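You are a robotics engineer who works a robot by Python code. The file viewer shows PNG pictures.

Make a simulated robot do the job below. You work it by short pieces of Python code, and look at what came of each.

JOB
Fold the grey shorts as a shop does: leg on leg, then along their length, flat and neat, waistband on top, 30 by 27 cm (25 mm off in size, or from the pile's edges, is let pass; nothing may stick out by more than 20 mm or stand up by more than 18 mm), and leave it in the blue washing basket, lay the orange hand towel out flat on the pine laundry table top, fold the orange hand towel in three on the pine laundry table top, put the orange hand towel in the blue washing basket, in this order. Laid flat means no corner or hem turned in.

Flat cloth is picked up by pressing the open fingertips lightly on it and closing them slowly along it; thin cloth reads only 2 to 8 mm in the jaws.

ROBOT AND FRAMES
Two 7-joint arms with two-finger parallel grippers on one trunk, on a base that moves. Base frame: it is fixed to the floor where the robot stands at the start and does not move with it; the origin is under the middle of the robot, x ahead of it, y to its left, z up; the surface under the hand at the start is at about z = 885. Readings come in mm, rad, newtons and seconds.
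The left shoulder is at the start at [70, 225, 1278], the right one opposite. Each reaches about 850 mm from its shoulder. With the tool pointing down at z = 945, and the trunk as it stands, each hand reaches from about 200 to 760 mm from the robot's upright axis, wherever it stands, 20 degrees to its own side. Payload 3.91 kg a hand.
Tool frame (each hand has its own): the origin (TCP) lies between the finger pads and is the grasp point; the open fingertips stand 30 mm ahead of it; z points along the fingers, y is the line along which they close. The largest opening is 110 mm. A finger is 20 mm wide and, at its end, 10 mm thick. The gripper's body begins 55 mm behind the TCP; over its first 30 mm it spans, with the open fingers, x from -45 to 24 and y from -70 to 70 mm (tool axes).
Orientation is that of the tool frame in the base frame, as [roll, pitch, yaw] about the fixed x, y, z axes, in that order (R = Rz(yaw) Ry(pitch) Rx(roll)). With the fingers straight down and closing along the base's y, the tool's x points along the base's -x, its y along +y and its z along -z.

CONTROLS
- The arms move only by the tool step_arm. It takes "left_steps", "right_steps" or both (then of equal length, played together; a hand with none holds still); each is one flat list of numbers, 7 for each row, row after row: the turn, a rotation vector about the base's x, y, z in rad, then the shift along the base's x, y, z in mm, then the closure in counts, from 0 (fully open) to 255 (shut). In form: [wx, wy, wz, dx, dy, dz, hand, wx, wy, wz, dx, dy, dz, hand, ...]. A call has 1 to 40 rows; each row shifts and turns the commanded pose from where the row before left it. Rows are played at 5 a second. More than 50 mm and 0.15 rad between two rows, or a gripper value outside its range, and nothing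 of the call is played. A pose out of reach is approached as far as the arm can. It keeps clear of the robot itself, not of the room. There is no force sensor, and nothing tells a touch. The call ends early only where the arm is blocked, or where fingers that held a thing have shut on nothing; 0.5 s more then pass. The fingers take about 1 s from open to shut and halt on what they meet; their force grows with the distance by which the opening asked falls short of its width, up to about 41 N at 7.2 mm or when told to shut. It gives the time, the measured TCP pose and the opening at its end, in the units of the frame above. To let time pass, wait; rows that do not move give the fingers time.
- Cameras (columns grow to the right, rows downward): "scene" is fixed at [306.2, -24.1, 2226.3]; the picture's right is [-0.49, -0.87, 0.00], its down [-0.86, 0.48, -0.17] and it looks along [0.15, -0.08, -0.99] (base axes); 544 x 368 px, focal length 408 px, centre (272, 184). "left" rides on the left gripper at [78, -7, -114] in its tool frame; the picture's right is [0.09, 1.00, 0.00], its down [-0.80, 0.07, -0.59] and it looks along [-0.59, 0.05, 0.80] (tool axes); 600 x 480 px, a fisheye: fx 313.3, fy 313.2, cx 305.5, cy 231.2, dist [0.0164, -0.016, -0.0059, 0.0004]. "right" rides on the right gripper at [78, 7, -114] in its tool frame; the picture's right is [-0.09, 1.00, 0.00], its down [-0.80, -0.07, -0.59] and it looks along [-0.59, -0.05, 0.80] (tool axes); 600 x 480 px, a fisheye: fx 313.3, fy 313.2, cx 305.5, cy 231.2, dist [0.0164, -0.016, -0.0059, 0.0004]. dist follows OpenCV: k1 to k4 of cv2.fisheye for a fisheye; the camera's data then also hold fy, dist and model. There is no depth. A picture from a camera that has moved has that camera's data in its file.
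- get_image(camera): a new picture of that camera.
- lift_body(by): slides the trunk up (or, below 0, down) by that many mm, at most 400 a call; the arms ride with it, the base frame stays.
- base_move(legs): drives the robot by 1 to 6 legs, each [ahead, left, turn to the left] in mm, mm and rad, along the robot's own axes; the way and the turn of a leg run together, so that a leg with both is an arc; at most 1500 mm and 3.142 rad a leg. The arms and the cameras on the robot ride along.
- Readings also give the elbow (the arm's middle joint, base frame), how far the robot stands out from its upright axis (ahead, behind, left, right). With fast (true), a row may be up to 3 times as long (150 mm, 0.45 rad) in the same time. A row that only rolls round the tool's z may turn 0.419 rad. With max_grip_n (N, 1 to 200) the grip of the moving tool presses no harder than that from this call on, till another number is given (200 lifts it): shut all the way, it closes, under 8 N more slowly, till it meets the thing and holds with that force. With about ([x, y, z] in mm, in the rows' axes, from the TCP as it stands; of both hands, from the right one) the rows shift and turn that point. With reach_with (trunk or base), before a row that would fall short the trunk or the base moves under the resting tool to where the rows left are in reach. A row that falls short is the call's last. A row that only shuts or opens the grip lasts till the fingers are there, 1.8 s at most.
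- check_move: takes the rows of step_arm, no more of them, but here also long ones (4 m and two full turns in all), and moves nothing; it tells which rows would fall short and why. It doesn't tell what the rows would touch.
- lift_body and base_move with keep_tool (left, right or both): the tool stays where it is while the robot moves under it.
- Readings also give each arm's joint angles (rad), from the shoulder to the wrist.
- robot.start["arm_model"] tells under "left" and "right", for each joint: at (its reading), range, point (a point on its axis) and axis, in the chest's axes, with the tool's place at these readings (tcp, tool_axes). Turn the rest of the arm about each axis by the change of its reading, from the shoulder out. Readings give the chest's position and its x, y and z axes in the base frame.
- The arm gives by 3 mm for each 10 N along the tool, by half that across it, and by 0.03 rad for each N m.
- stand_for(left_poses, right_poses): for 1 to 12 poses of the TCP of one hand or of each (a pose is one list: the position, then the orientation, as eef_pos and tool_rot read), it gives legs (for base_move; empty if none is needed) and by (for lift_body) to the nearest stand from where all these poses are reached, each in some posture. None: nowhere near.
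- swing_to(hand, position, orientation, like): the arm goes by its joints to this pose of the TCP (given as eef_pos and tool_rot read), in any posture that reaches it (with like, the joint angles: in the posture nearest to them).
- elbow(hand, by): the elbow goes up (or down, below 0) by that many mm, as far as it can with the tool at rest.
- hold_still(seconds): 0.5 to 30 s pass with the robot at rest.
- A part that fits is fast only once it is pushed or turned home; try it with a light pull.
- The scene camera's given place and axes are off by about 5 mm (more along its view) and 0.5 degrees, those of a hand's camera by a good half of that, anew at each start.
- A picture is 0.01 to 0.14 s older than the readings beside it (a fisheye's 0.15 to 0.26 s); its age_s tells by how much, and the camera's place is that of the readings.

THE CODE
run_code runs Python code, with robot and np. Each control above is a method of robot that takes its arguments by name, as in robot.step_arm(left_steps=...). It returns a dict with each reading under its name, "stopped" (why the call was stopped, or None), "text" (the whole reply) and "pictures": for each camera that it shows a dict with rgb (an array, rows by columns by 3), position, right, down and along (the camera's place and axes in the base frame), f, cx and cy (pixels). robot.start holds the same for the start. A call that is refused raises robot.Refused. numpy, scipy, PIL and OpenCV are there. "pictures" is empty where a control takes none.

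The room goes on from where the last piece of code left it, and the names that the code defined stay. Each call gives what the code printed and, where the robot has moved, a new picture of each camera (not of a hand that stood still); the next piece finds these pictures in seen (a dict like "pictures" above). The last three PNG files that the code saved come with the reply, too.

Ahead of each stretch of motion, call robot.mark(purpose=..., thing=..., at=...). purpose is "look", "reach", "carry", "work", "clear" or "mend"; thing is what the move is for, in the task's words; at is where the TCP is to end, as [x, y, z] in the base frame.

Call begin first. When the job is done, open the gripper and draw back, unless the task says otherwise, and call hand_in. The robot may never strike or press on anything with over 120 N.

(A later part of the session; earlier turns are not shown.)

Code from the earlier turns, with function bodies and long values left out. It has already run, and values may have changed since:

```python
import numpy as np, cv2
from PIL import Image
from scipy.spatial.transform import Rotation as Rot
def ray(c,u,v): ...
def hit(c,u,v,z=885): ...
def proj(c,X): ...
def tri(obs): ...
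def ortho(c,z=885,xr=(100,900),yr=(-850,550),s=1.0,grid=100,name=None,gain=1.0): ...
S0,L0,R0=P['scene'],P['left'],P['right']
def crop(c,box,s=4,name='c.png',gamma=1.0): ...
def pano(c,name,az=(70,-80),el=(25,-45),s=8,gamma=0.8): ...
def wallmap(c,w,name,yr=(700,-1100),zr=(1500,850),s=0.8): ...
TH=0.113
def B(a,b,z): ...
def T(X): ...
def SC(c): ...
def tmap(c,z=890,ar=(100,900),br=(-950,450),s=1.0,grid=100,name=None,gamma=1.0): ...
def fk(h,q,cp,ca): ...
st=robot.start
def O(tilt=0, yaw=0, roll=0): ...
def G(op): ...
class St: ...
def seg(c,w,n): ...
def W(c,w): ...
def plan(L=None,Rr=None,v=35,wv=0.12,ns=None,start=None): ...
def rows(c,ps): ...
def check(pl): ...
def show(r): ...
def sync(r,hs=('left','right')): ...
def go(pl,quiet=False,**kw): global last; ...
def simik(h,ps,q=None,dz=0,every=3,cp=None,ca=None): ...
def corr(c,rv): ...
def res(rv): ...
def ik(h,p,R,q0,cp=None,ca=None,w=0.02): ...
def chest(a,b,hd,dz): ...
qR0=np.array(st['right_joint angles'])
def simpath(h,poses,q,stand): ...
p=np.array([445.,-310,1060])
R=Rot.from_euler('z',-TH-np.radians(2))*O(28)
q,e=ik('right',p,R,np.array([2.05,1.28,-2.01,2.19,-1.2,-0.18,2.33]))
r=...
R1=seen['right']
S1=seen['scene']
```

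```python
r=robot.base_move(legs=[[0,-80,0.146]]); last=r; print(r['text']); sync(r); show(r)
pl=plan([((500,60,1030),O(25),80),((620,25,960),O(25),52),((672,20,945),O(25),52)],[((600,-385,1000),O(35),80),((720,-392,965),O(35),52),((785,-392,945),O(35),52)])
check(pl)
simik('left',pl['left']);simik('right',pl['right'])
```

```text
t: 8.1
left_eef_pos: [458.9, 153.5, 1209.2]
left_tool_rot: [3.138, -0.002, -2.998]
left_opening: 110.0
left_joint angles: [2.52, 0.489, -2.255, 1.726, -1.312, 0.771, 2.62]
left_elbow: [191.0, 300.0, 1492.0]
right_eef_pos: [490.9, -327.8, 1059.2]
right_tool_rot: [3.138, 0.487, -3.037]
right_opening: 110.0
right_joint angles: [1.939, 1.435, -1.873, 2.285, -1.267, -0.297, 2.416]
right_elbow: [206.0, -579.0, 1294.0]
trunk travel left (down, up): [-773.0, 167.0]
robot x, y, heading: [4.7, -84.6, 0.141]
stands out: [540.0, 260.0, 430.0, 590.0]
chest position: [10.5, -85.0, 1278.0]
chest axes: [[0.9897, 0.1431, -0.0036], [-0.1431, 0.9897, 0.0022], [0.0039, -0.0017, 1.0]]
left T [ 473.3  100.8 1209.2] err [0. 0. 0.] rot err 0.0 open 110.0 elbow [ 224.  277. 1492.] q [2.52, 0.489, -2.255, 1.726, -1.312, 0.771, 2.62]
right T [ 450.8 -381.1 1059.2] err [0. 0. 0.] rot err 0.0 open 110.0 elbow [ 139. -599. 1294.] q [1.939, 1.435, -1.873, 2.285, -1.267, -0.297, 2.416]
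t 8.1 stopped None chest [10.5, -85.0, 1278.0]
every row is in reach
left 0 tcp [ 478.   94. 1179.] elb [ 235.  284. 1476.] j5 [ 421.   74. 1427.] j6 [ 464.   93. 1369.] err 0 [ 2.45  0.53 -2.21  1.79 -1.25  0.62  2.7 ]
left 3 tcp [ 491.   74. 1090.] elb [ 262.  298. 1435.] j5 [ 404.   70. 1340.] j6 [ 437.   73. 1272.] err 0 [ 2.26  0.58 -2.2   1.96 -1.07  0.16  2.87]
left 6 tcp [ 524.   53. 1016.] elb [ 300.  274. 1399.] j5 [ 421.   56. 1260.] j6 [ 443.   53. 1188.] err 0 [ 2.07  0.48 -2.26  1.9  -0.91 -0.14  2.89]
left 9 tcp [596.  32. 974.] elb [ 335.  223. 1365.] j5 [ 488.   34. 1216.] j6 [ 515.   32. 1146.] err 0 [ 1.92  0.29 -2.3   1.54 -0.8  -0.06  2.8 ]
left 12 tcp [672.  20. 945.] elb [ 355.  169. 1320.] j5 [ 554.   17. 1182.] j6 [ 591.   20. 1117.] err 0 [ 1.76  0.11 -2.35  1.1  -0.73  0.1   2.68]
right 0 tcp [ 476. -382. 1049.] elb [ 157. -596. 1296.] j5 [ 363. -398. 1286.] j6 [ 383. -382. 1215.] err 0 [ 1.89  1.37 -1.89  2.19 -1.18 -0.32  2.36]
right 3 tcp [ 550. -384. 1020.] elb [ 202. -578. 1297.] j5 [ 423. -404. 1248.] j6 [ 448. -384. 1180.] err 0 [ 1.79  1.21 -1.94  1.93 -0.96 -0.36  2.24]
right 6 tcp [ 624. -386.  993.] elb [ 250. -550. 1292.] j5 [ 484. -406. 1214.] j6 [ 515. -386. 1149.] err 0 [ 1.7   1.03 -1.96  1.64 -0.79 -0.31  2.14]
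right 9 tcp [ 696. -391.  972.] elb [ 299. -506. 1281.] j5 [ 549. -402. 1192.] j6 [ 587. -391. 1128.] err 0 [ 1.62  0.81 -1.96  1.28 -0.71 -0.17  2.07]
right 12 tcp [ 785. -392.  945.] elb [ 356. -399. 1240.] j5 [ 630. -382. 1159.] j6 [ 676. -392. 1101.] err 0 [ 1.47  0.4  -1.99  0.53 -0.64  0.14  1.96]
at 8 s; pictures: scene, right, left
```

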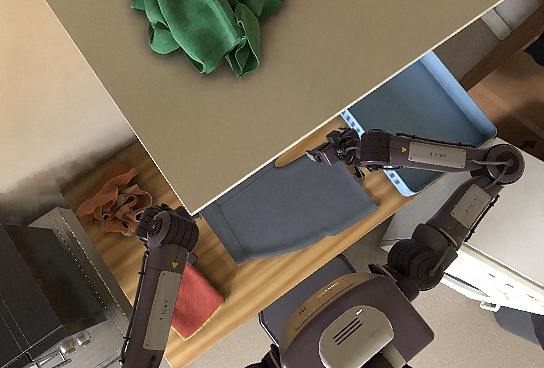

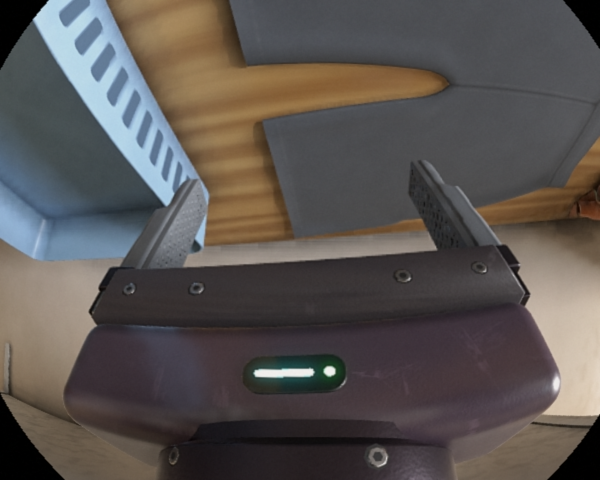

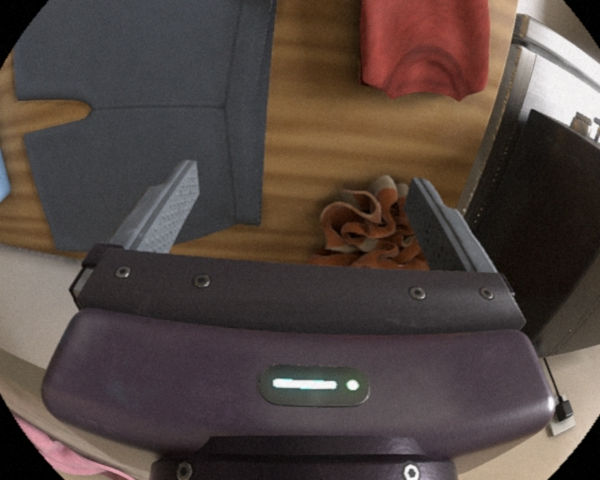

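```python
L2,R2,S2=seen['left'],seen['right'],seen['scene']
print('crotch',T(hit(L2,92,109,890.5)),T(hit(R2,450,85,890.5)))
robot.mark(purpose='reach',thing='grey shorts',at=list(B(785,-392,915)))
r=go(pl)
L3=robot.get_image(camera='left')['pictures']['left'];R3=robot.get_image(camera='right')['pictures']['right']
a=tmap(L3,z=891,ar=(560,860),br=(-150,150),s=2.5,grid=50);b=tmap(R3,z=891,ar=(600,900),br=(-550,-250),s=2.5,grid=50)
Image.fromarray(np.hstack([a,b])).save('m.png')
```

```text
crotch [ 510.75999119 -235.34734048  890.5       ] [ 511.99368095 -238.33894793  890.5       ]
left T [671.4  21.5 944.9] err [-0.6  1.5 -0.1] rot err 0.005 open 52.0 elbow [ 354.  203. 1287.] q [1.632, 0.227, -2.032, 1.103, -0.909, -0.096, 2.477]
right T [ 785.9 -390.4  944.8] err [ 0.9  1.6 -0.2] rot err 0.004 open 52.0 elbow [ 353. -409. 1245.] q [1.48, 0.445, -1.957, 0.614, -0.654, 0.089, 1.95]
t 11.9 stopped None chest [12.6, -83.0, 1277.9]
at 12 s; pictures: scene, right, left, m.png
```

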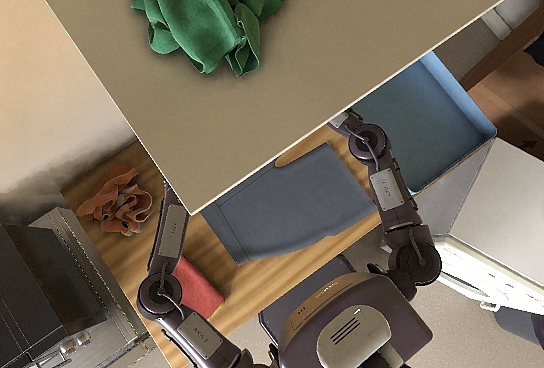

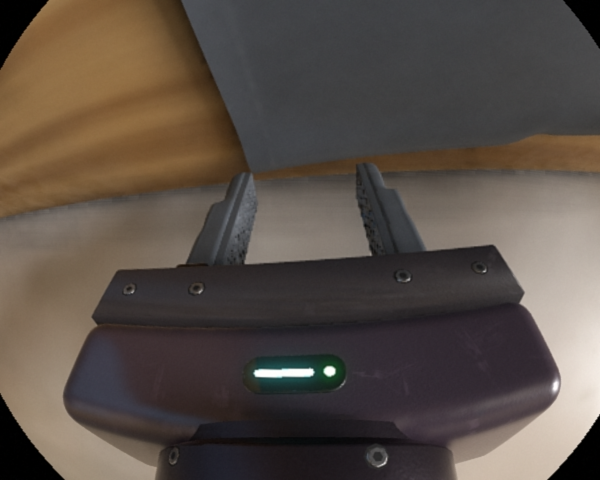

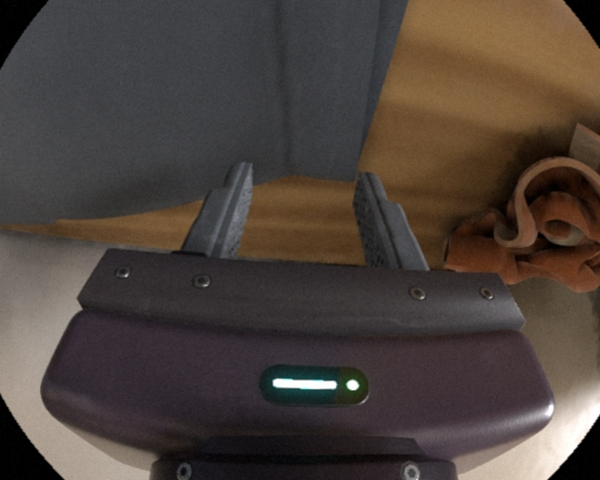

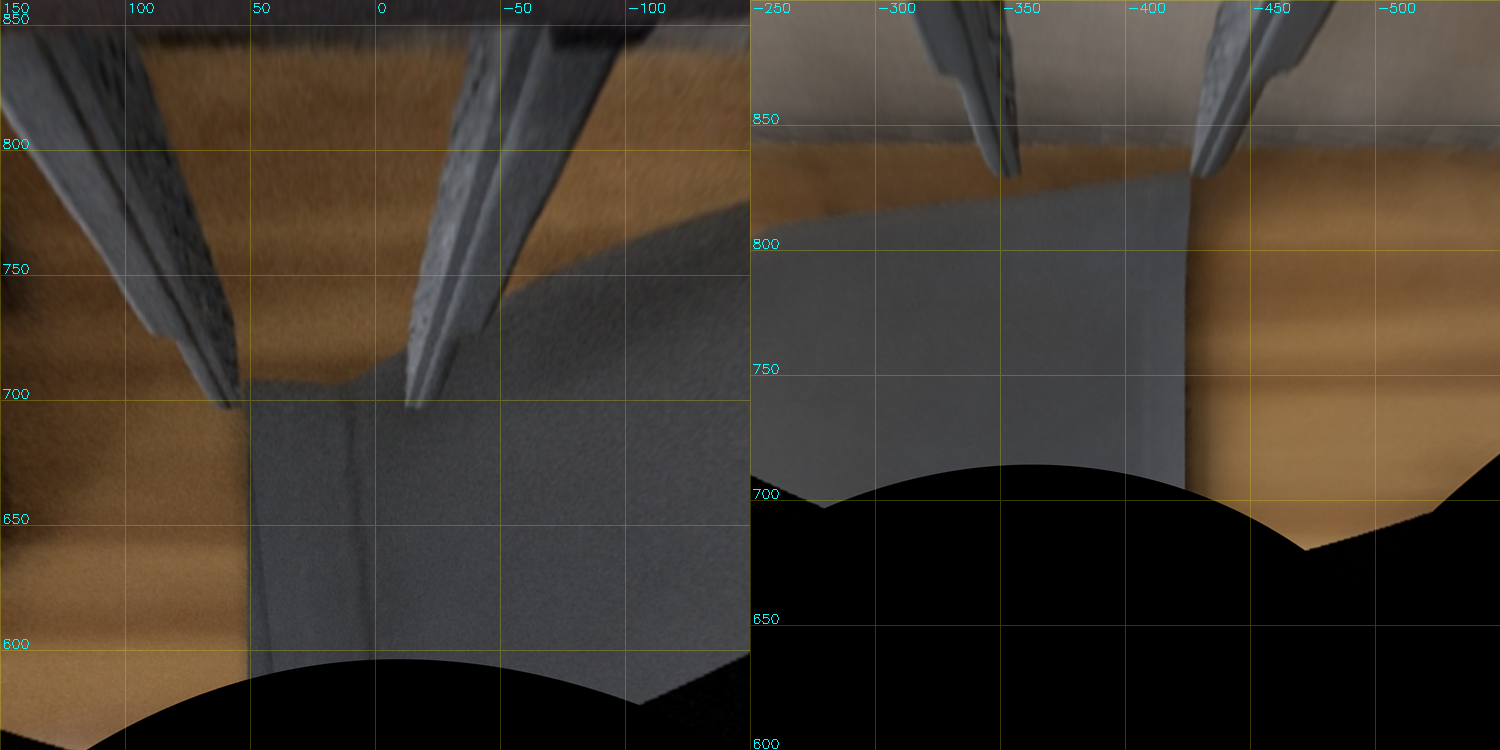

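```python
pl=plan([((686,13,926),None,None),((686,13,916.5),None,None)],[((796,-388,925),None,None),((796,-388,915.5),None,None)],v=[25,5])
check(pl)
r=go(pl)
```

```text
every row is in reach
left T [685.7  14.6 919.1] err [-0.3  1.6  2.6] rot err 0.01 open 52.0 elbow [ 357.  179. 1266.] q [1.559, 0.145, -2.049, 0.946, -0.864, -0.07, 2.429]
right T [ 799.5 -385.4  918.4] err [3.5 2.6 2.9] rot err 0.005 open 52.0 elbow [ 363. -351. 1212.] q [1.379, 0.241, -2.126, 0.262, -0.557, 0.298, 2.032]
t 13.0 stopped None chest [10.9, -82.5, 1278.1]
at 13 s; pictures: scene, right, left
```

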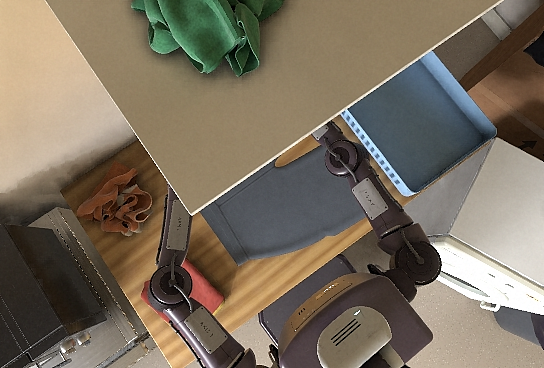

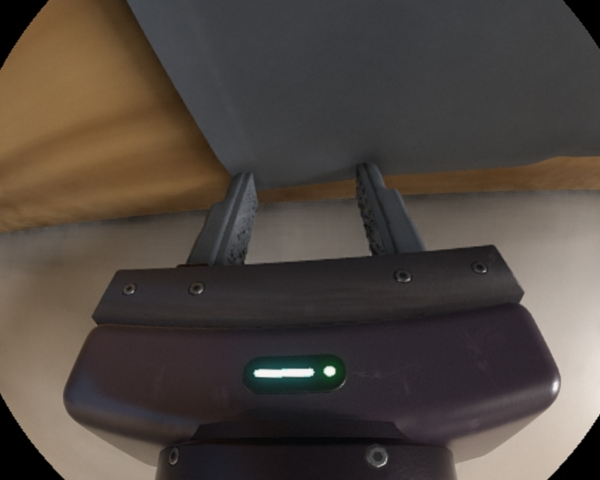

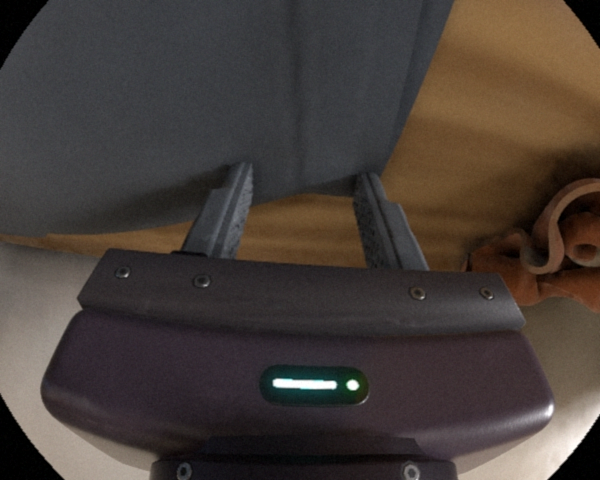

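```python
robot.mark(purpose='work',thing='grey shorts',at=list(B(200,-380,930)))
pl=plan([((686,-3,917),None,0),(None,None,0)],[((796,-372,916),None,0),(None,None,0)],ns=[9,2])
r=go(pl)
pl=plan([((672,-3,942),None,None)],[((775,-372,952),None,None)],v=15)
r=go(pl)
```

```text
left T [685.7  -1.5 919.1] err [-0.3  1.5  2.1] rot err 0.007 open 9.6 elbow [ 359.  165. 1262.] q [1.548, 0.096, -2.037, 0.901, -0.887, -0.072, 2.435]
right T [ 799.2 -370.8  918.6] err [3.2 1.2 2.6] rot err 0.007 open 8.8 elbow [ 363. -354. 1216.] q [1.391, 0.25, -2.073, 0.319, -0.581, 0.232, 2.012]
t 15.8 stopped None chest [11.0, -82.8, 1277.9]
left T [670.3  -1.3 942. ] err [-1.7  1.7  0. ] rot err 0.001 open 9.2 elbow [ 357.  184. 1284.] q [1.621, 0.161, -2.033, 1.063, -0.923, -0.094, 2.505]
right T [ 775.6 -370.3  952.4] err [0.6 1.7 0.4] rot err 0.004 open 3.2 elbow [ 350. -423. 1259.] q [1.529, 0.492, -1.981, 0.775, -0.665, 0.021, 2.023]
t 17.8 stopped None chest [13.1, -82.9, 1277.9]
at 18 s; pictures: scene, right, left
```

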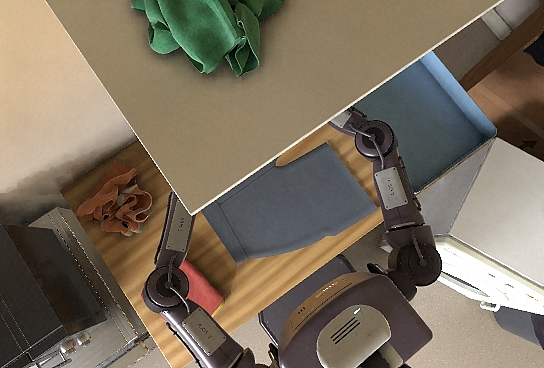

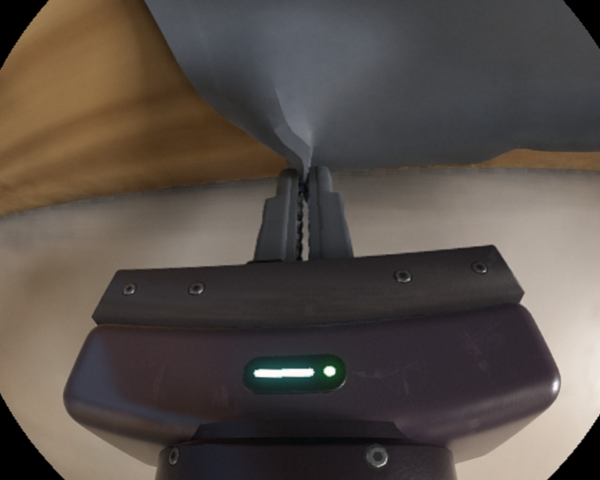

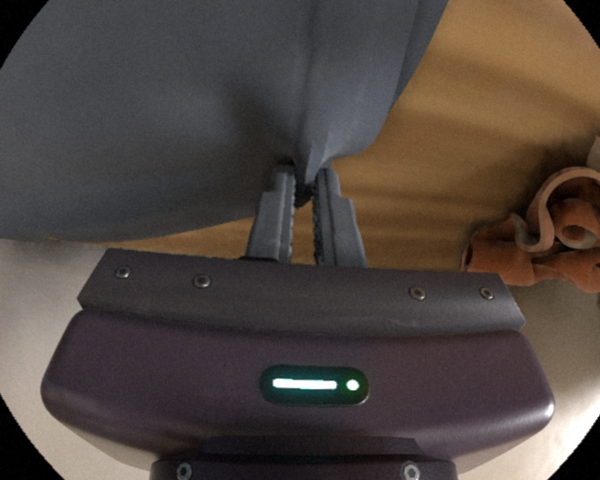

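```python
LP=[((632,-5,962),O(28),None),((590,-6,975),O(30),None),((546,-6,1000),O(30),None),((497,-6,1022),O(32),None),((436,-6,1018),O(33),None),((376,-6,990),O(35),None),((335,-6,960),O(35),None),((315,-5,940),O(35),None)]
RP=[((720,-366,985),O(40),None),((650,-364,1005),O(40),None),((580,-364,1050),O(38),None),((500,-364,1088),O(35),None),((400,-364,1082),O(33),None),((300,-364,1035),O(30),None),((232,-365,980),O(27),None),((200,-367,945),O(25),None)]
pl=plan(LP,RP,v=30)
check(pl)
simik('left',pl['left'],every=2);simik('right',pl['right'],every=2)
```

```text
right hand would fall short: row 16, 17, 18, 19, 20, 21, 22, 23, 24, 25 (row 16: joint 4 at its end (1 is at the shoulder); short by 6.0 mm and 0.0 rad; the last pose is in reach with the trunk moved by 100.0 mm; with reach_with the robot looks for a place from which the rows are in reach)
left 0 tcp [659.  -4. 949.] elb [ 358.  190. 1288.] j5 [ 550.    2. 1190.] j6 [ 576.   -4. 1119.] err 0 [ 1.63  0.18 -2.03  1.12 -0.93 -0.13  2.53]
left 2 tcp [632.  -5. 962.] elb [ 353.  212. 1301.] j5 [ 521.    4. 1201.] j6 [ 543.   -5. 1130.] err 0 [ 1.68  0.26 -2.01  1.32 -0.95 -0.22  2.61]
left 4 tcp [604.  -6. 971.] elb [ 348.  229. 1309.] j5 [ 493.    4. 1209.] j6 [ 511.   -6. 1136.] err 0 [ 1.71  0.32 -2.    1.48 -0.98 -0.3   2.69]
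left 6 tcp [575.  -6. 983.] elb [ 343.  243. 1317.] j5 [ 466.    4. 1221.] j6 [ 480.   -6. 1148.] err 0 [ 1.73  0.37 -1.98  1.62 -1.03 -0.36  2.77]
left 8 tcp [ 546.   -6. 1000.] elb [ 337.  254. 1324.] j5 [ 440.    2. 1238.] j6 [ 451.   -6. 1164.] err 0 [ 1.76  0.41 -1.94  1.75 -1.11 -0.38  2.85]
left 10 tcp [ 513.   -6. 1015.] elb [ 332.  266. 1326.] j5 [ 407.    0. 1251.] j6 [ 415.   -6. 1177.] err 0 [ 1.77  0.45 -1.89  1.89 -1.2  -0.44  2.95]
left 12 tcp [ 482.   -6. 1021.] elb [ 329.  280. 1280.] j5 [ 382.   -0. 1257.] j6 [ 380.   -6. 1182.] err 0 [ 1.58  0.5  -1.66  1.99 -1.42 -0.58  3.  ]
left 14 tcp [ 451.   -6. 1019.] elb [ 329.  281. 1270.] j5 [ 354.   -3. 1253.] j6 [ 349.   -7. 1179.] err 30 [ 1.55  0.51 -1.63  2.09 -1.47 -0.63  3.  ]
left 16 tcp [ 421.   -6. 1011.] elb [ 330.  278. 1269.] j5 [ 324.   -7. 1243.] j6 [ 318.   -8. 1168.] err 64 [ 1.55  0.5  -1.68  2.19 -1.47 -0.67  3.  ]
left 18 tcp [391.  -6. 997.] elb [ 333.  271. 1261.] j5 [ 296.  -10. 1225.] j6 [ 285.   -7. 1151.] err 96 [ 1.52  0.47 -1.74  2.26 -1.47 -0.76  3.  ]
left 20 tcp [362.  -6. 980.] elb [ 334.  264. 1242.] j5 [ 273.  -12. 1204.] j6 [ 256.   -6. 1131.] err 119 [ 1.46  0.45 -1.78  2.31 -1.47 -0.86  3.  ]
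left 22 tcp [335.  -6. 960.] elb [ 33. 188. 982.] j5 [ 253.   66. 1117.] j6 [ 226.   -4. 1115.] err 4 [-0.15  0.18 -0.47  2.35 -1.47 -1.75  1.9 ]
left 24 tcp [315.  -5. 940.] elb [ 49. 232. 991.] j5 [ 244.   59. 1108.] j6 [ 206.   -5. 1096.] err 0 [-0.09  0.34 -0.61  2.35 -1.47 -1.72  2.11]
right 0 tcp [ 757. -370.  963.] elb [ 340. -449. 1266.] j5 [ 600. -374. 1177.] j6 [ 643. -370. 1115.] err 0 [ 1.56  0.59 -1.97  0.94 -0.65 -0.06  2.05]
right 2 tcp [ 720. -366.  985.] elb [ 311. -493. 1282.] j5 [ 558. -381. 1192.] j6 [ 598. -366. 1130.] err 0 [ 1.62  0.76 -1.97  1.27 -0.64 -0.23  2.09]
right 4 tcp [ 673. -365.  998.] elb [ 281. -525. 1291.] j5 [ 515. -385. 1206.] j6 [ 551. -365. 1144.] err 0 [ 1.68  0.91 -1.97  1.51 -0.69 -0.32  2.14]
right 6 tcp [ 627. -364. 1020.] elb [ 250. -550. 1300.] j5 [ 475. -387. 1231.] j6 [ 506. -364. 1167.] err 0 [ 1.75  1.04 -1.96  1.73 -0.78 -0.38  2.19]
right 8 tcp [ 580. -364. 1050.] elb [ 219. -569. 1306.] j5 [ 435. -386. 1265.] j6 [ 463. -364. 1200.] err 0 [ 1.83  1.15 -1.93  1.92 -0.93 -0.4   2.26]
right 10 tcp [ 527. -364. 1075.] elb [ 187. -584. 1308.] j5 [ 390. -383. 1297.] j6 [ 415. -364. 1229.] err 0 [ 1.92  1.27 -1.89  2.11 -1.1  -0.38  2.36]
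right 12 tcp [ 475. -364. 1086.] elb [ 155. -595. 1302.] j5 [ 344. -381. 1312.] j6 [ 368. -364. 1243.] err 0 [ 1.98  1.38 -1.87  2.28 -1.22 -0.35  2.44]
right 14 tcp [ 425. -364. 1084.] elb [ 122. -603. 1289.] j5 [ 298. -379. 1312.] j6 [ 320. -364. 1242.] err 0 [ 2.01  1.5  -1.86  2.45 -1.3  -0.35  2.49]
right 16 tcp [ 375. -364. 1070.] elb [  82. -607. 1268.] j5 [ 273. -397. 1304.] j6 [ 293. -382. 1233.] err 41 [ 2.1   1.66 -1.95  2.51 -1.36 -0.36  2.51]
right 18 tcp [ 325. -364. 1047.] elb [  20. -592. 1203.] j5 [ 250. -438. 1273.] j6 [ 267. -417. 1203.] err 100 [ 2.31  1.96 -2.19  2.51 -1.47 -0.44  2.39]
right 20 tcp [ 277. -364. 1017.] elb [ -85. -523. 1145.] j5 [ 190. -480. 1210.] j6 [ 208. -446. 1146.] err 144 [ 2.19  2.41 -2.19  2.51 -1.47 -0.56  2.03]
right 22 tcp [ 232. -365.  980.] elb [-138. -492. 1380.] j5 [  76. -507. 1191.] j6 [ 108. -497. 1124.] err 236 [ 1.1   2.57 -1.97  2.51 -0.43 -0.48  1.44]
right 24 tcp [ 200. -367.  945.] elb [-152. -488. 1352.] j5 [  36. -470. 1137.] j6 [  75. -451. 1076.] err 178 [ 1.21  2.57 -2.38  2.51 -0.23 -0.57  1.05]
at 18 s; pictures: scene
```

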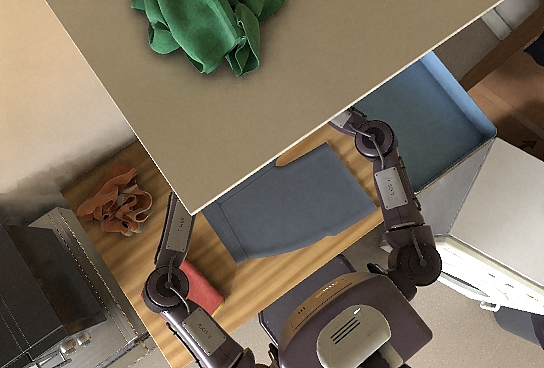

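```python
r=go(plan(LP[:4],RP[:4],v=28))
r=robot.lift_body(by=155,keep_tool='both'); last=r; show(r); sync(r)
pl=plan(LP[4:],RP[4:],v=28)
check(pl)
```

```text
left T [ 495.9   -4.  1021.8] err [-1.1  2.  -0.2] rot err 0.007 open 9.2 elbow [ 326.  273. 1329.] q [1.778, 0.475, -1.866, 1.977, -1.248, -0.461, 3.012]
right T [ 499.8 -363.1 1088.4] err [-0.2  0.9  0.4] rot err 0.006 open 3.2 elbow [ 169. -589. 1307.] q [1.948, 1.326, -1.847, 2.21, -1.203, -0.356, 2.419]
t 21.2 stopped None chest [11.2, -83.2, 1278.2]
left T [ 494.3   -4.2 1021.3] err [-2.7  1.8 -0.7] rot err 0.006 open 9.2 elbow [ 339.  252. 1404.] q [1.506, 0.394, -2.103, 1.768, -0.846, -0.7, 2.803]
right T [ 499.1 -363.1 1088.2] err [-0.9  0.9  0.2] rot err 0.001 open 3.2 elbow [ 189. -583. 1431.] q [1.658, 1.264, -2.128, 2.073, -0.625, -0.599, 2.154]
t 24.4 stopped None chest [11.5, -83.7, 1432.4]
every row is in reach
at 25 s; pictures: scene, right, left
```

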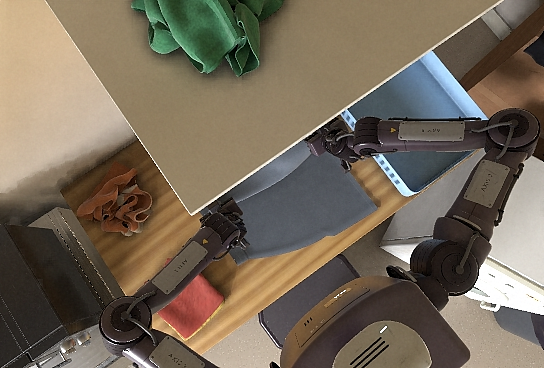

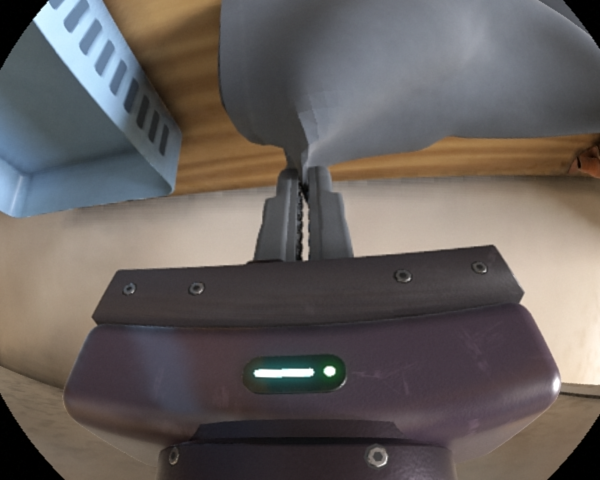

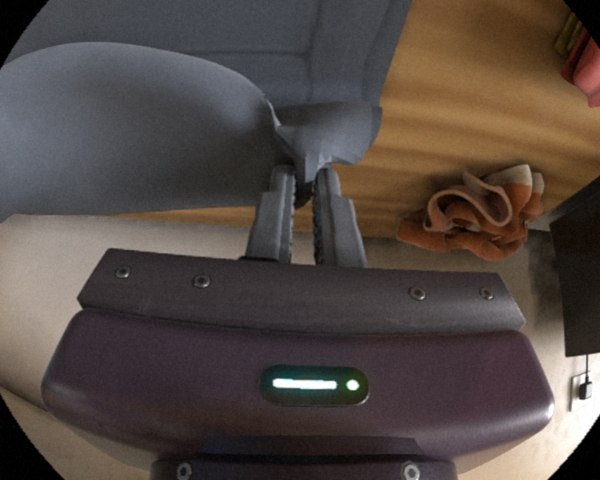

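```python
S4=seen['scene'];L4=seen['left'];R4=seen['right']
tmap(S4,z=891,ar=(130,600),br=(-560,200),s=2,grid=50,name='m.png',gamma=0.8)
crop(L4,(0,0,450,260),3,'c1.png',0.7);crop(R4,(150,0,600,260),3,'c2.png',0.7)
```

```text
at 25 s; pictures: m.png, c1.png, c2.png
```

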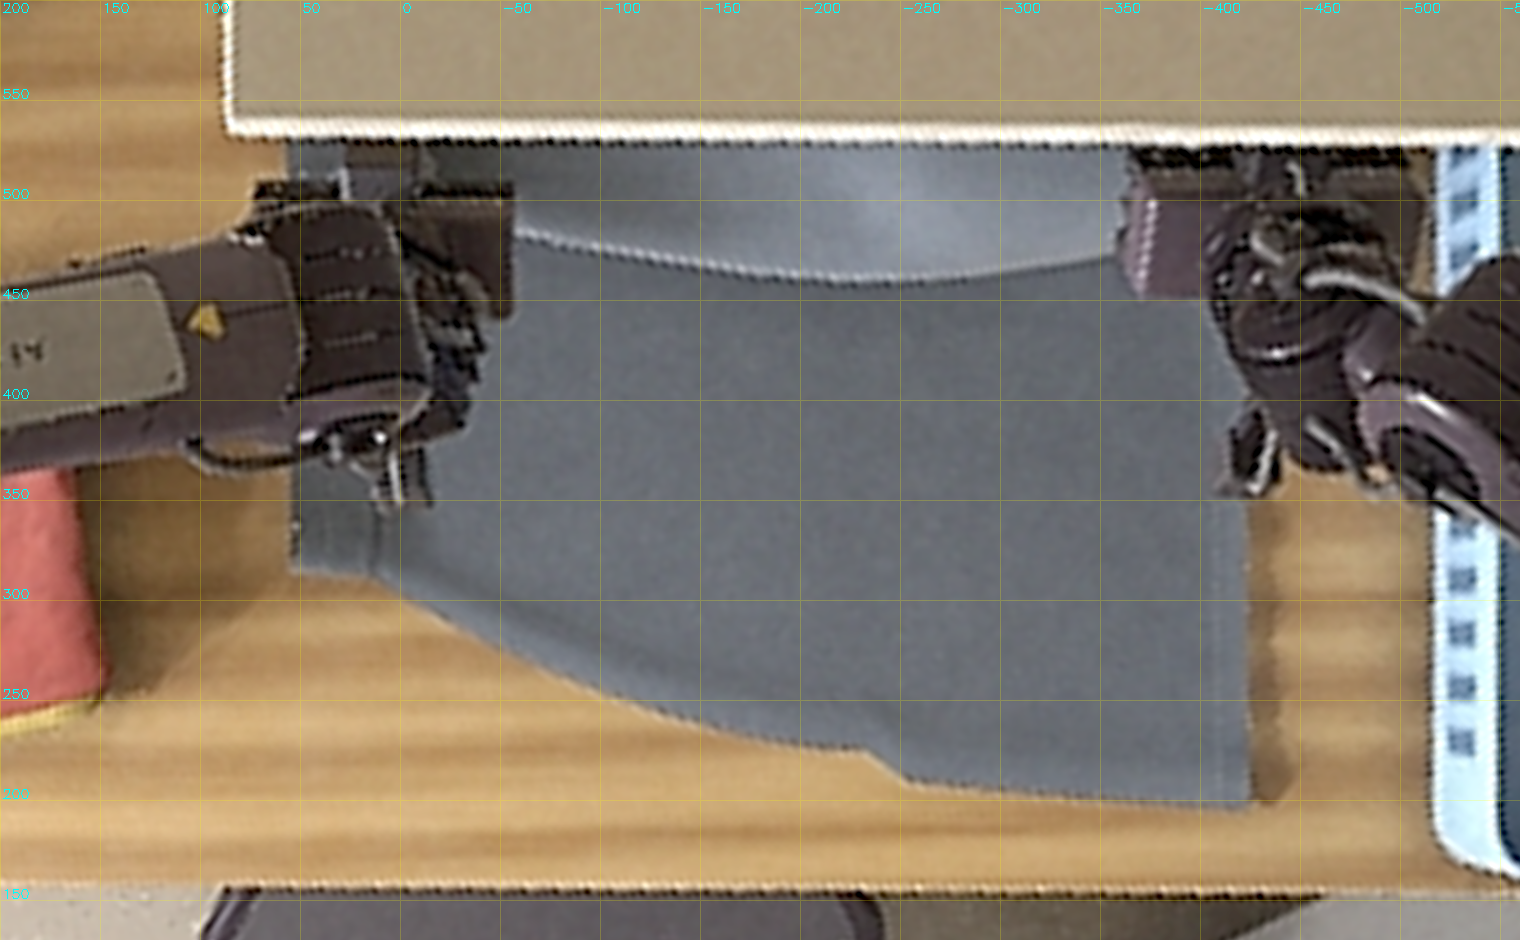

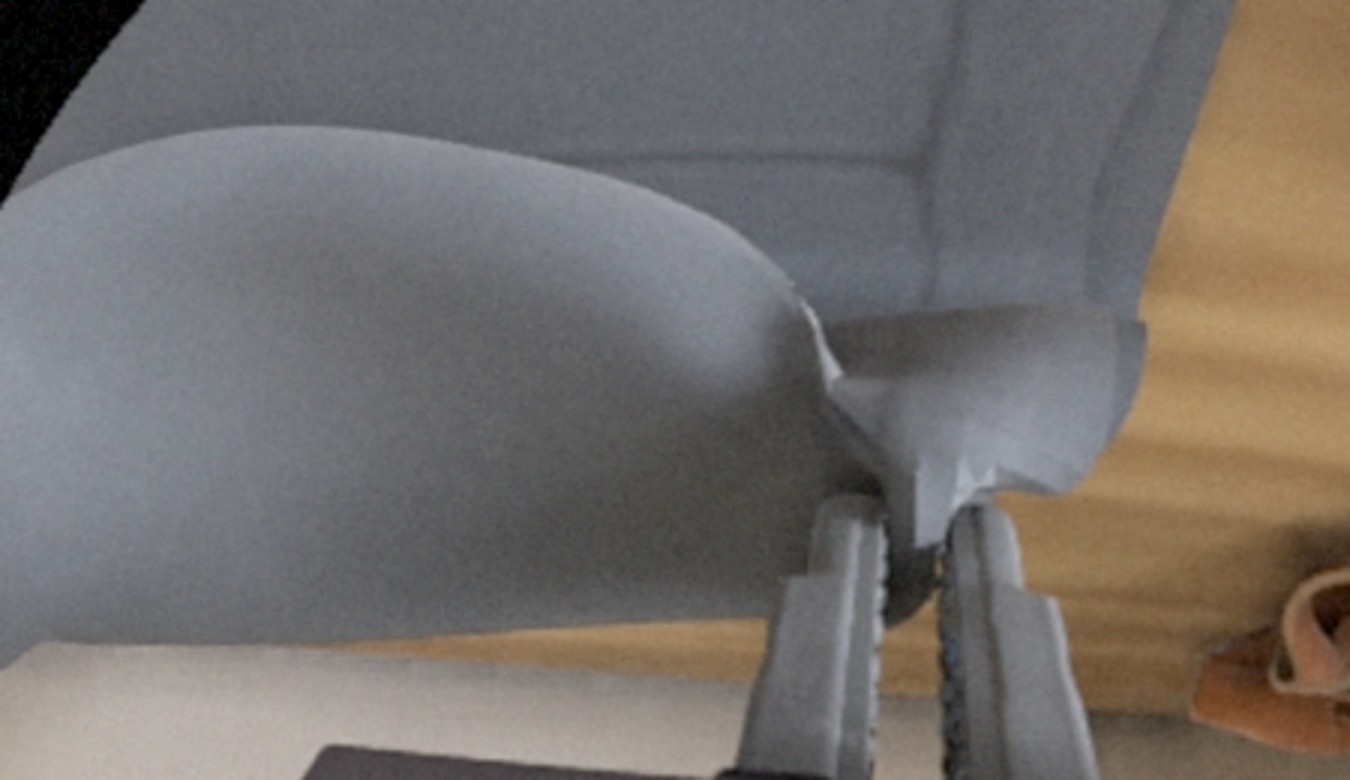

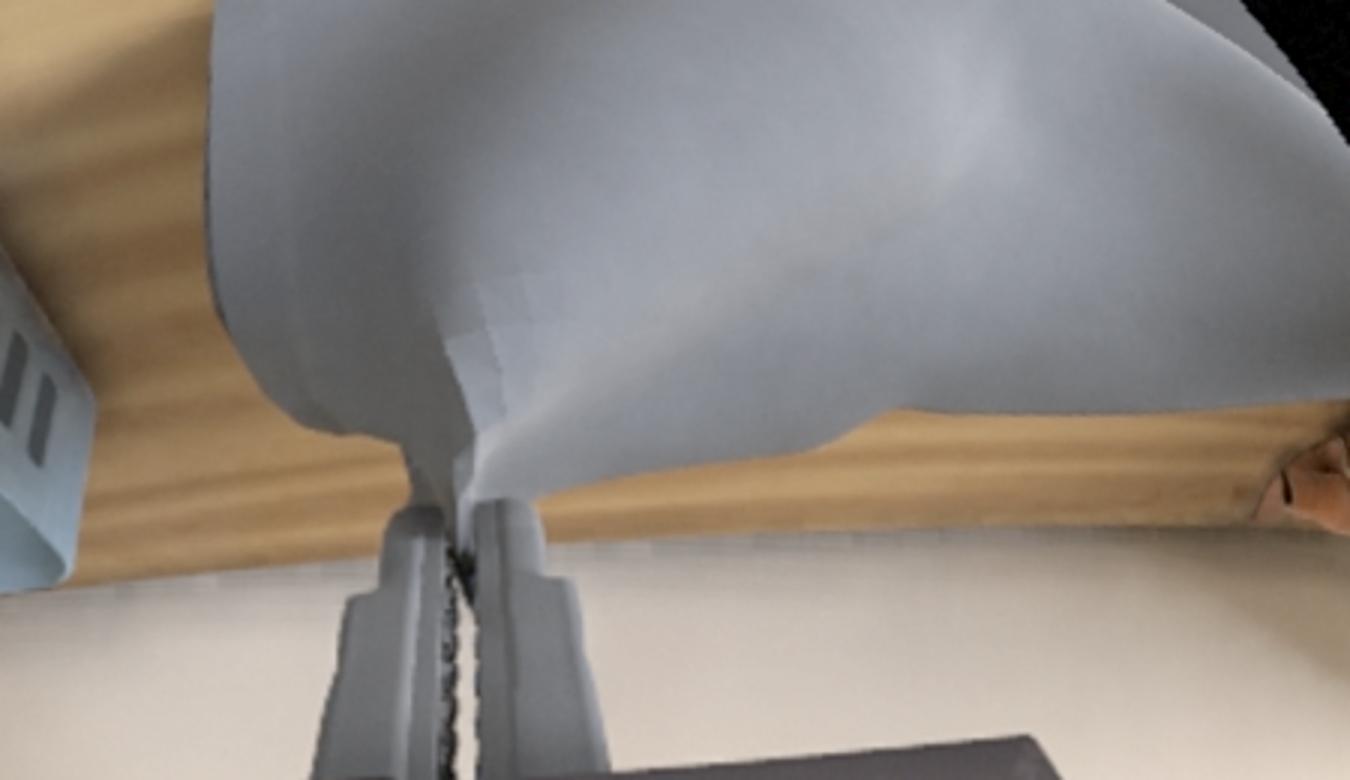

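```python
def tip2tcp(a,b,z,tilt): return (a-28*np.sin(np.radians(tilt)),b,z+28*np.cos(np.radians(tilt)))
def arc(Rr,th,k): return 510+Rr*np.cos(np.radians(th)),893+k*Rr*np.sin(np.radians(th))
for tl,tr in [(50,55),(45,50),(40,45)]:
    LP=[];RP=[]
    for th,f in [(105,.5),(120,1),(135,1),(150,1)]:
        a,z=arc(182,th,.85);t=32+(tl-32)*f;LP.append((tip2tcp(a,-5,z,t),O(t),None))
        a,z=arc(302,th,.85);t=35+(tr-35)*f;RP.append((tip2tcp(a,-364,z,t),O(t),None))
    pl=plan(LP,RP,v=28); print(tl,tr,np.round(LP[-1][0]),np.round(RP[-1][0]));check(pl)
```

```text
50 55 [331.  -5. 988.] [ 226. -364. 1037.]
right hand would fall short: row 6, 7, 8, 9, 10, 11, 12 (row 6: joint 3, 4 at its end (1 is at the shoulder); short by 18.0 mm and 0.052 rad; another posture of the arm reaches the last pose; with reach_with the robot looks for a place from which the rows are in reach)
45 50 [333.  -5. 990.] [ 227. -364. 1039.]
right hand would fall short: row 6, 7, 8, 9, 10, 11, 12 (row 6: joint 4 at its end (1 is at the shoulder); short by 17.0 mm and 0.035 rad; another posture of the arm reaches the last pose; with reach_with the robot looks for a place from which the rows are in reach)
40 45 [334.  -5. 992.] [ 229. -364. 1041.]
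right hand would fall short: row 7, 8, 9, 10, 11, 12, 13, 14 (row 7: joint 4, 5 at its end (1 is at the shoulder); short by 16.0 mm and 0.017 rad; another posture of the arm reaches the last pose; with reach_with the robot looks for a place from which the rows are in reach)
at 26 s; pictures: scene
```

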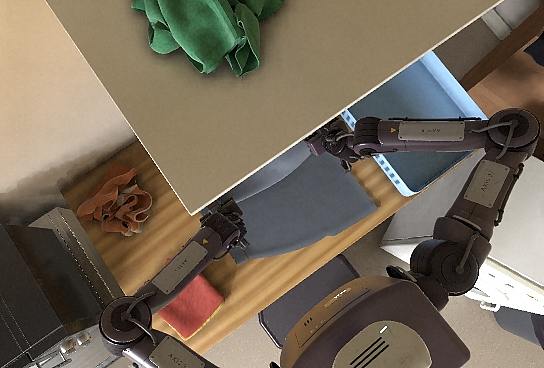

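```python
def tcp(a,b,z,R,d=28): return tuple(T(B(a,b,z)-d*R.apply([0,0,1])))
for k,tl,tr,yw in [(.7,48,55,0),(.7,48,55,15),(.8,48,55,20),(.6,48,55,0)]:
    LP=[];RP=[]
    for th,f in [(105,.5),(120,1),(135,1),(150,1),(165,1)]:
        a,z=arc(182,th,k);t=32+(tl-32)*f;LP.append((tcp(a,-5,z,O(t)),O(t),None))
        a,z=arc(302,th,k);t=35+(tr-35)*f;RP.append((tcp(a,-364,z,O(t,yw*f)),O(t,yw*f),None))
    pl=plan(LP,RP,v=28); print(k,tl,tr,yw,np.round(LP[-1][0]),np.round(RP[-1][0]),len(pl['left']));check(pl)
```

```text
0.7 48 55 0 [313.  -5. 945.] [ 195. -364.  964.] 16
every row is in reach
0.7 48 55 15 [313.  -5. 945.] [ 196. -370.  964.] 16
every row is in reach
0.8 48 55 20 [313.  -5. 949.] [ 197. -372.  972.] 16
every row is in reach
0.6 48 55 0 [313.  -5. 940.] [ 195. -364.  956.] 15
every row is in reach
at 26 s; pictures: scene
```

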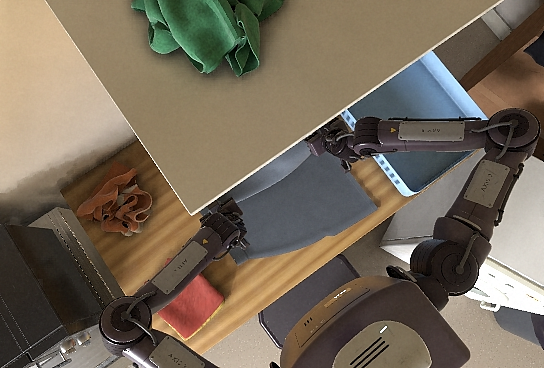

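```python
k,tl,tr=.72,48,55
LP=[];RP=[]
for th,f in [(105,.5),(120,1),(135,1),(150,1),(158,1)]:
    a,z=arc(182,th,k);t=32+(tl-32)*f;LP.append((tcp(a,-5,z,O(t)),O(t),None))
    a,z=arc(302,th,k);t=35+(tr-35)*f;RP.append((tcp(a,-364,z,O(t)),O(t),None))
pl=plan(LP,RP,v=28);c=check(pl)
if 'every row' in c['text']: r=go(pl)
S5=robot.get_image(camera='scene')['pictures']['scene']
tmap(S5,z=897,ar=(130,600),br=(-560,200),s=2,grid=50,name='m.png',gamma=0.8)
```

```text
every row is in reach
left T [320.5  -4.9 962.5] err [0.1 0.1 1.7] rot err 0.003 open 9.2 elbow [ 324.  227. 1316.] q [1.208, 0.297, -2.402, 1.995, -0.447, -1.504, 2.782]
right T [ 207.3 -363.8  991.4] err [0.2 0.2 0.9] rot err 0.003 open 3.2 elbow [  64. -581. 1312.] q [-0.112, 1.216, -1.787, 2.101, 1.456, -0.286, 0.737]
t 29.6 stopped None chest [8.6, -84.0, 1432.9]
at 30 s; pictures: scene, right, left, m.png
```

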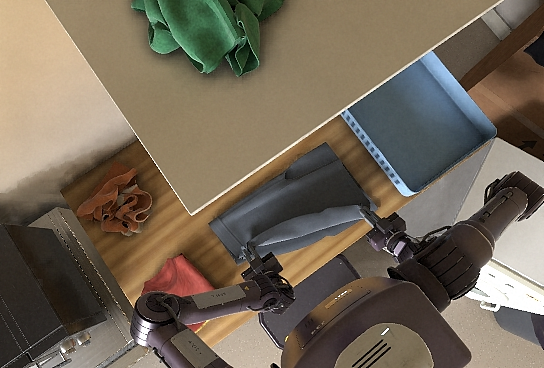

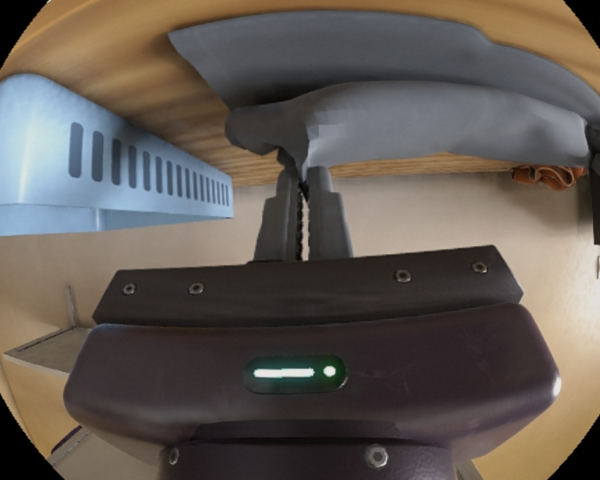

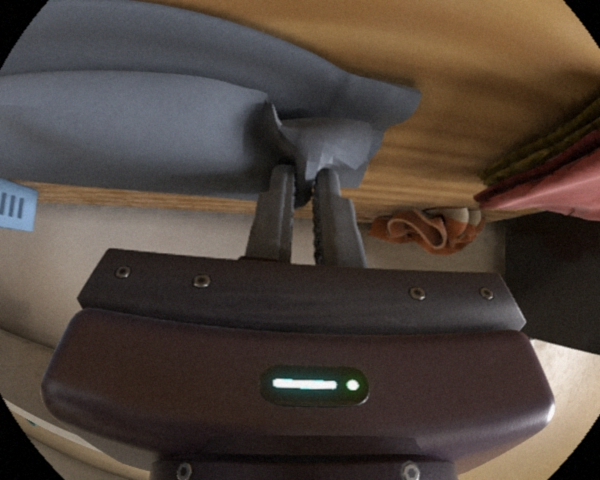

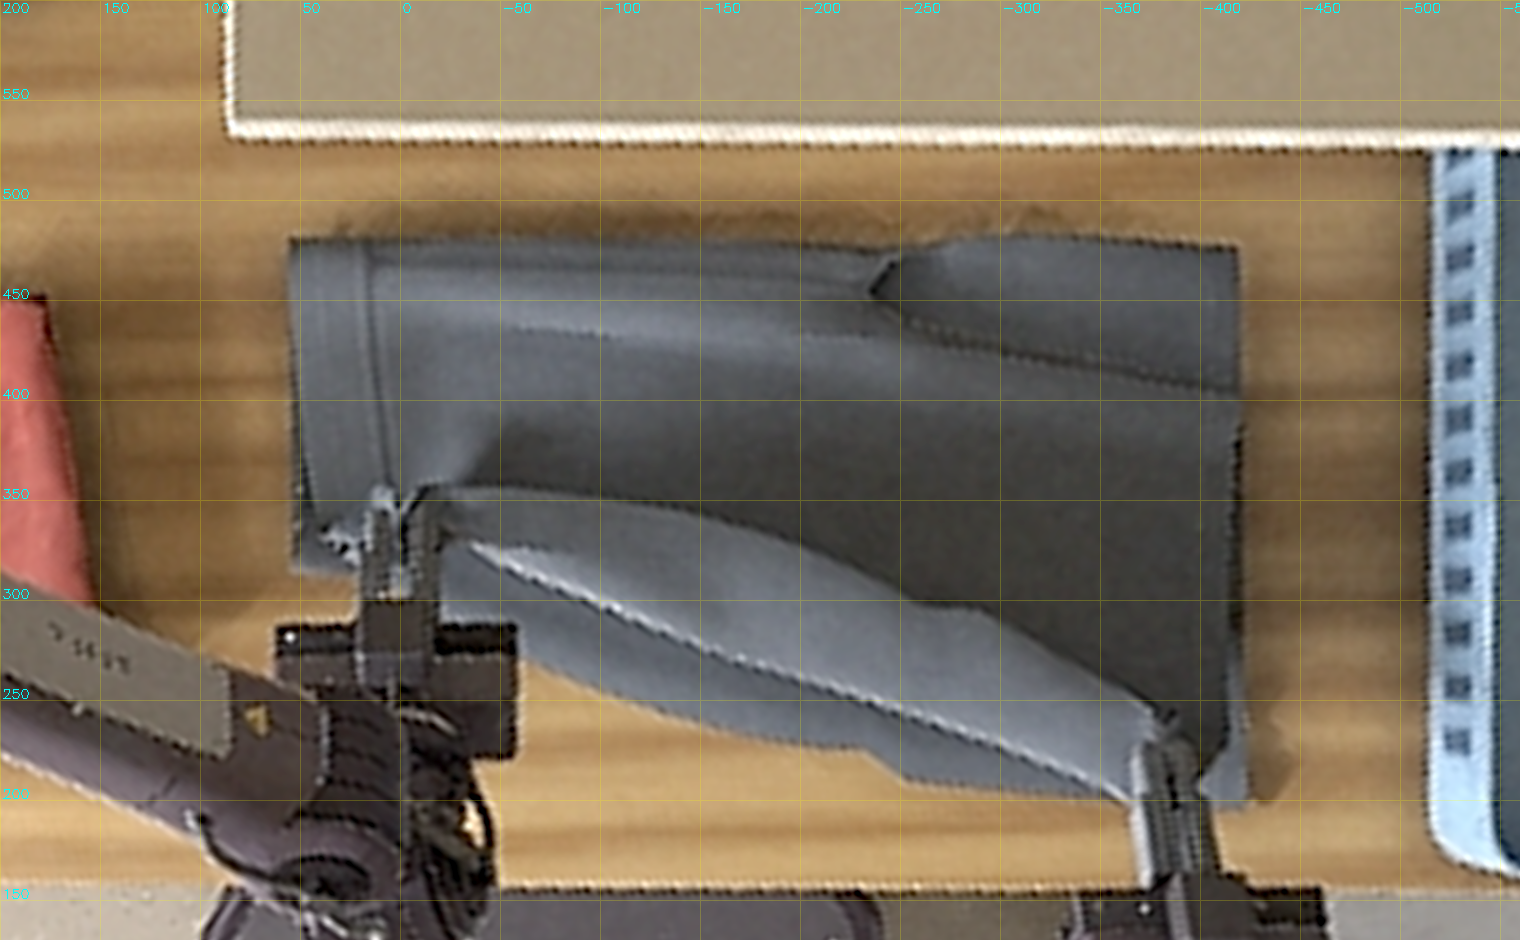

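```python
LP=[(tcp(372,-5,968,O(48)),O(48),None),(tcp(404,-5,975,O(48)),O(48),None),(tcp(390,-5,948,O(48)),O(48),None)]
RP=[(tcp(275,-364,1025,O(55)),O(55),None),(tcp(325,-364,1040,O(55)),O(55),None),(tcp(295,-364,975,O(55)),O(55),None)]
pl=plan(LP,RP,v=25);c=check(pl)
if 'every row' in c['text']: r=go(pl)
S5=robot.get_image(camera='scene')['pictures']['scene']
tmap(S5,z=897,ar=(130,600),br=(-560,200),s=2,grid=50,name='m.png',gamma=0.8)
```

```text
every row is in reach
left T [369.   -5.2 968.2] err [-0.2 -0.2  1.5] rot err 0.003 open 9.2 elbow [ 330.  235. 1337.] q [1.283, 0.325, -2.374, 1.946, -0.415, -1.377, 2.714]
right T [ 272.5 -363.7  991.4] err [0.5 0.3 0.3] rot err 0.004 open 3.2 elbow [  68. -585. 1324.] q [-0.129, 1.262, -1.534, 2.124, 1.229, -0.393, 0.787]
t 32.2 stopped None chest [9.0, -84.1, 1433.2]
at 32 s; pictures: scene, right, left, m.png
```

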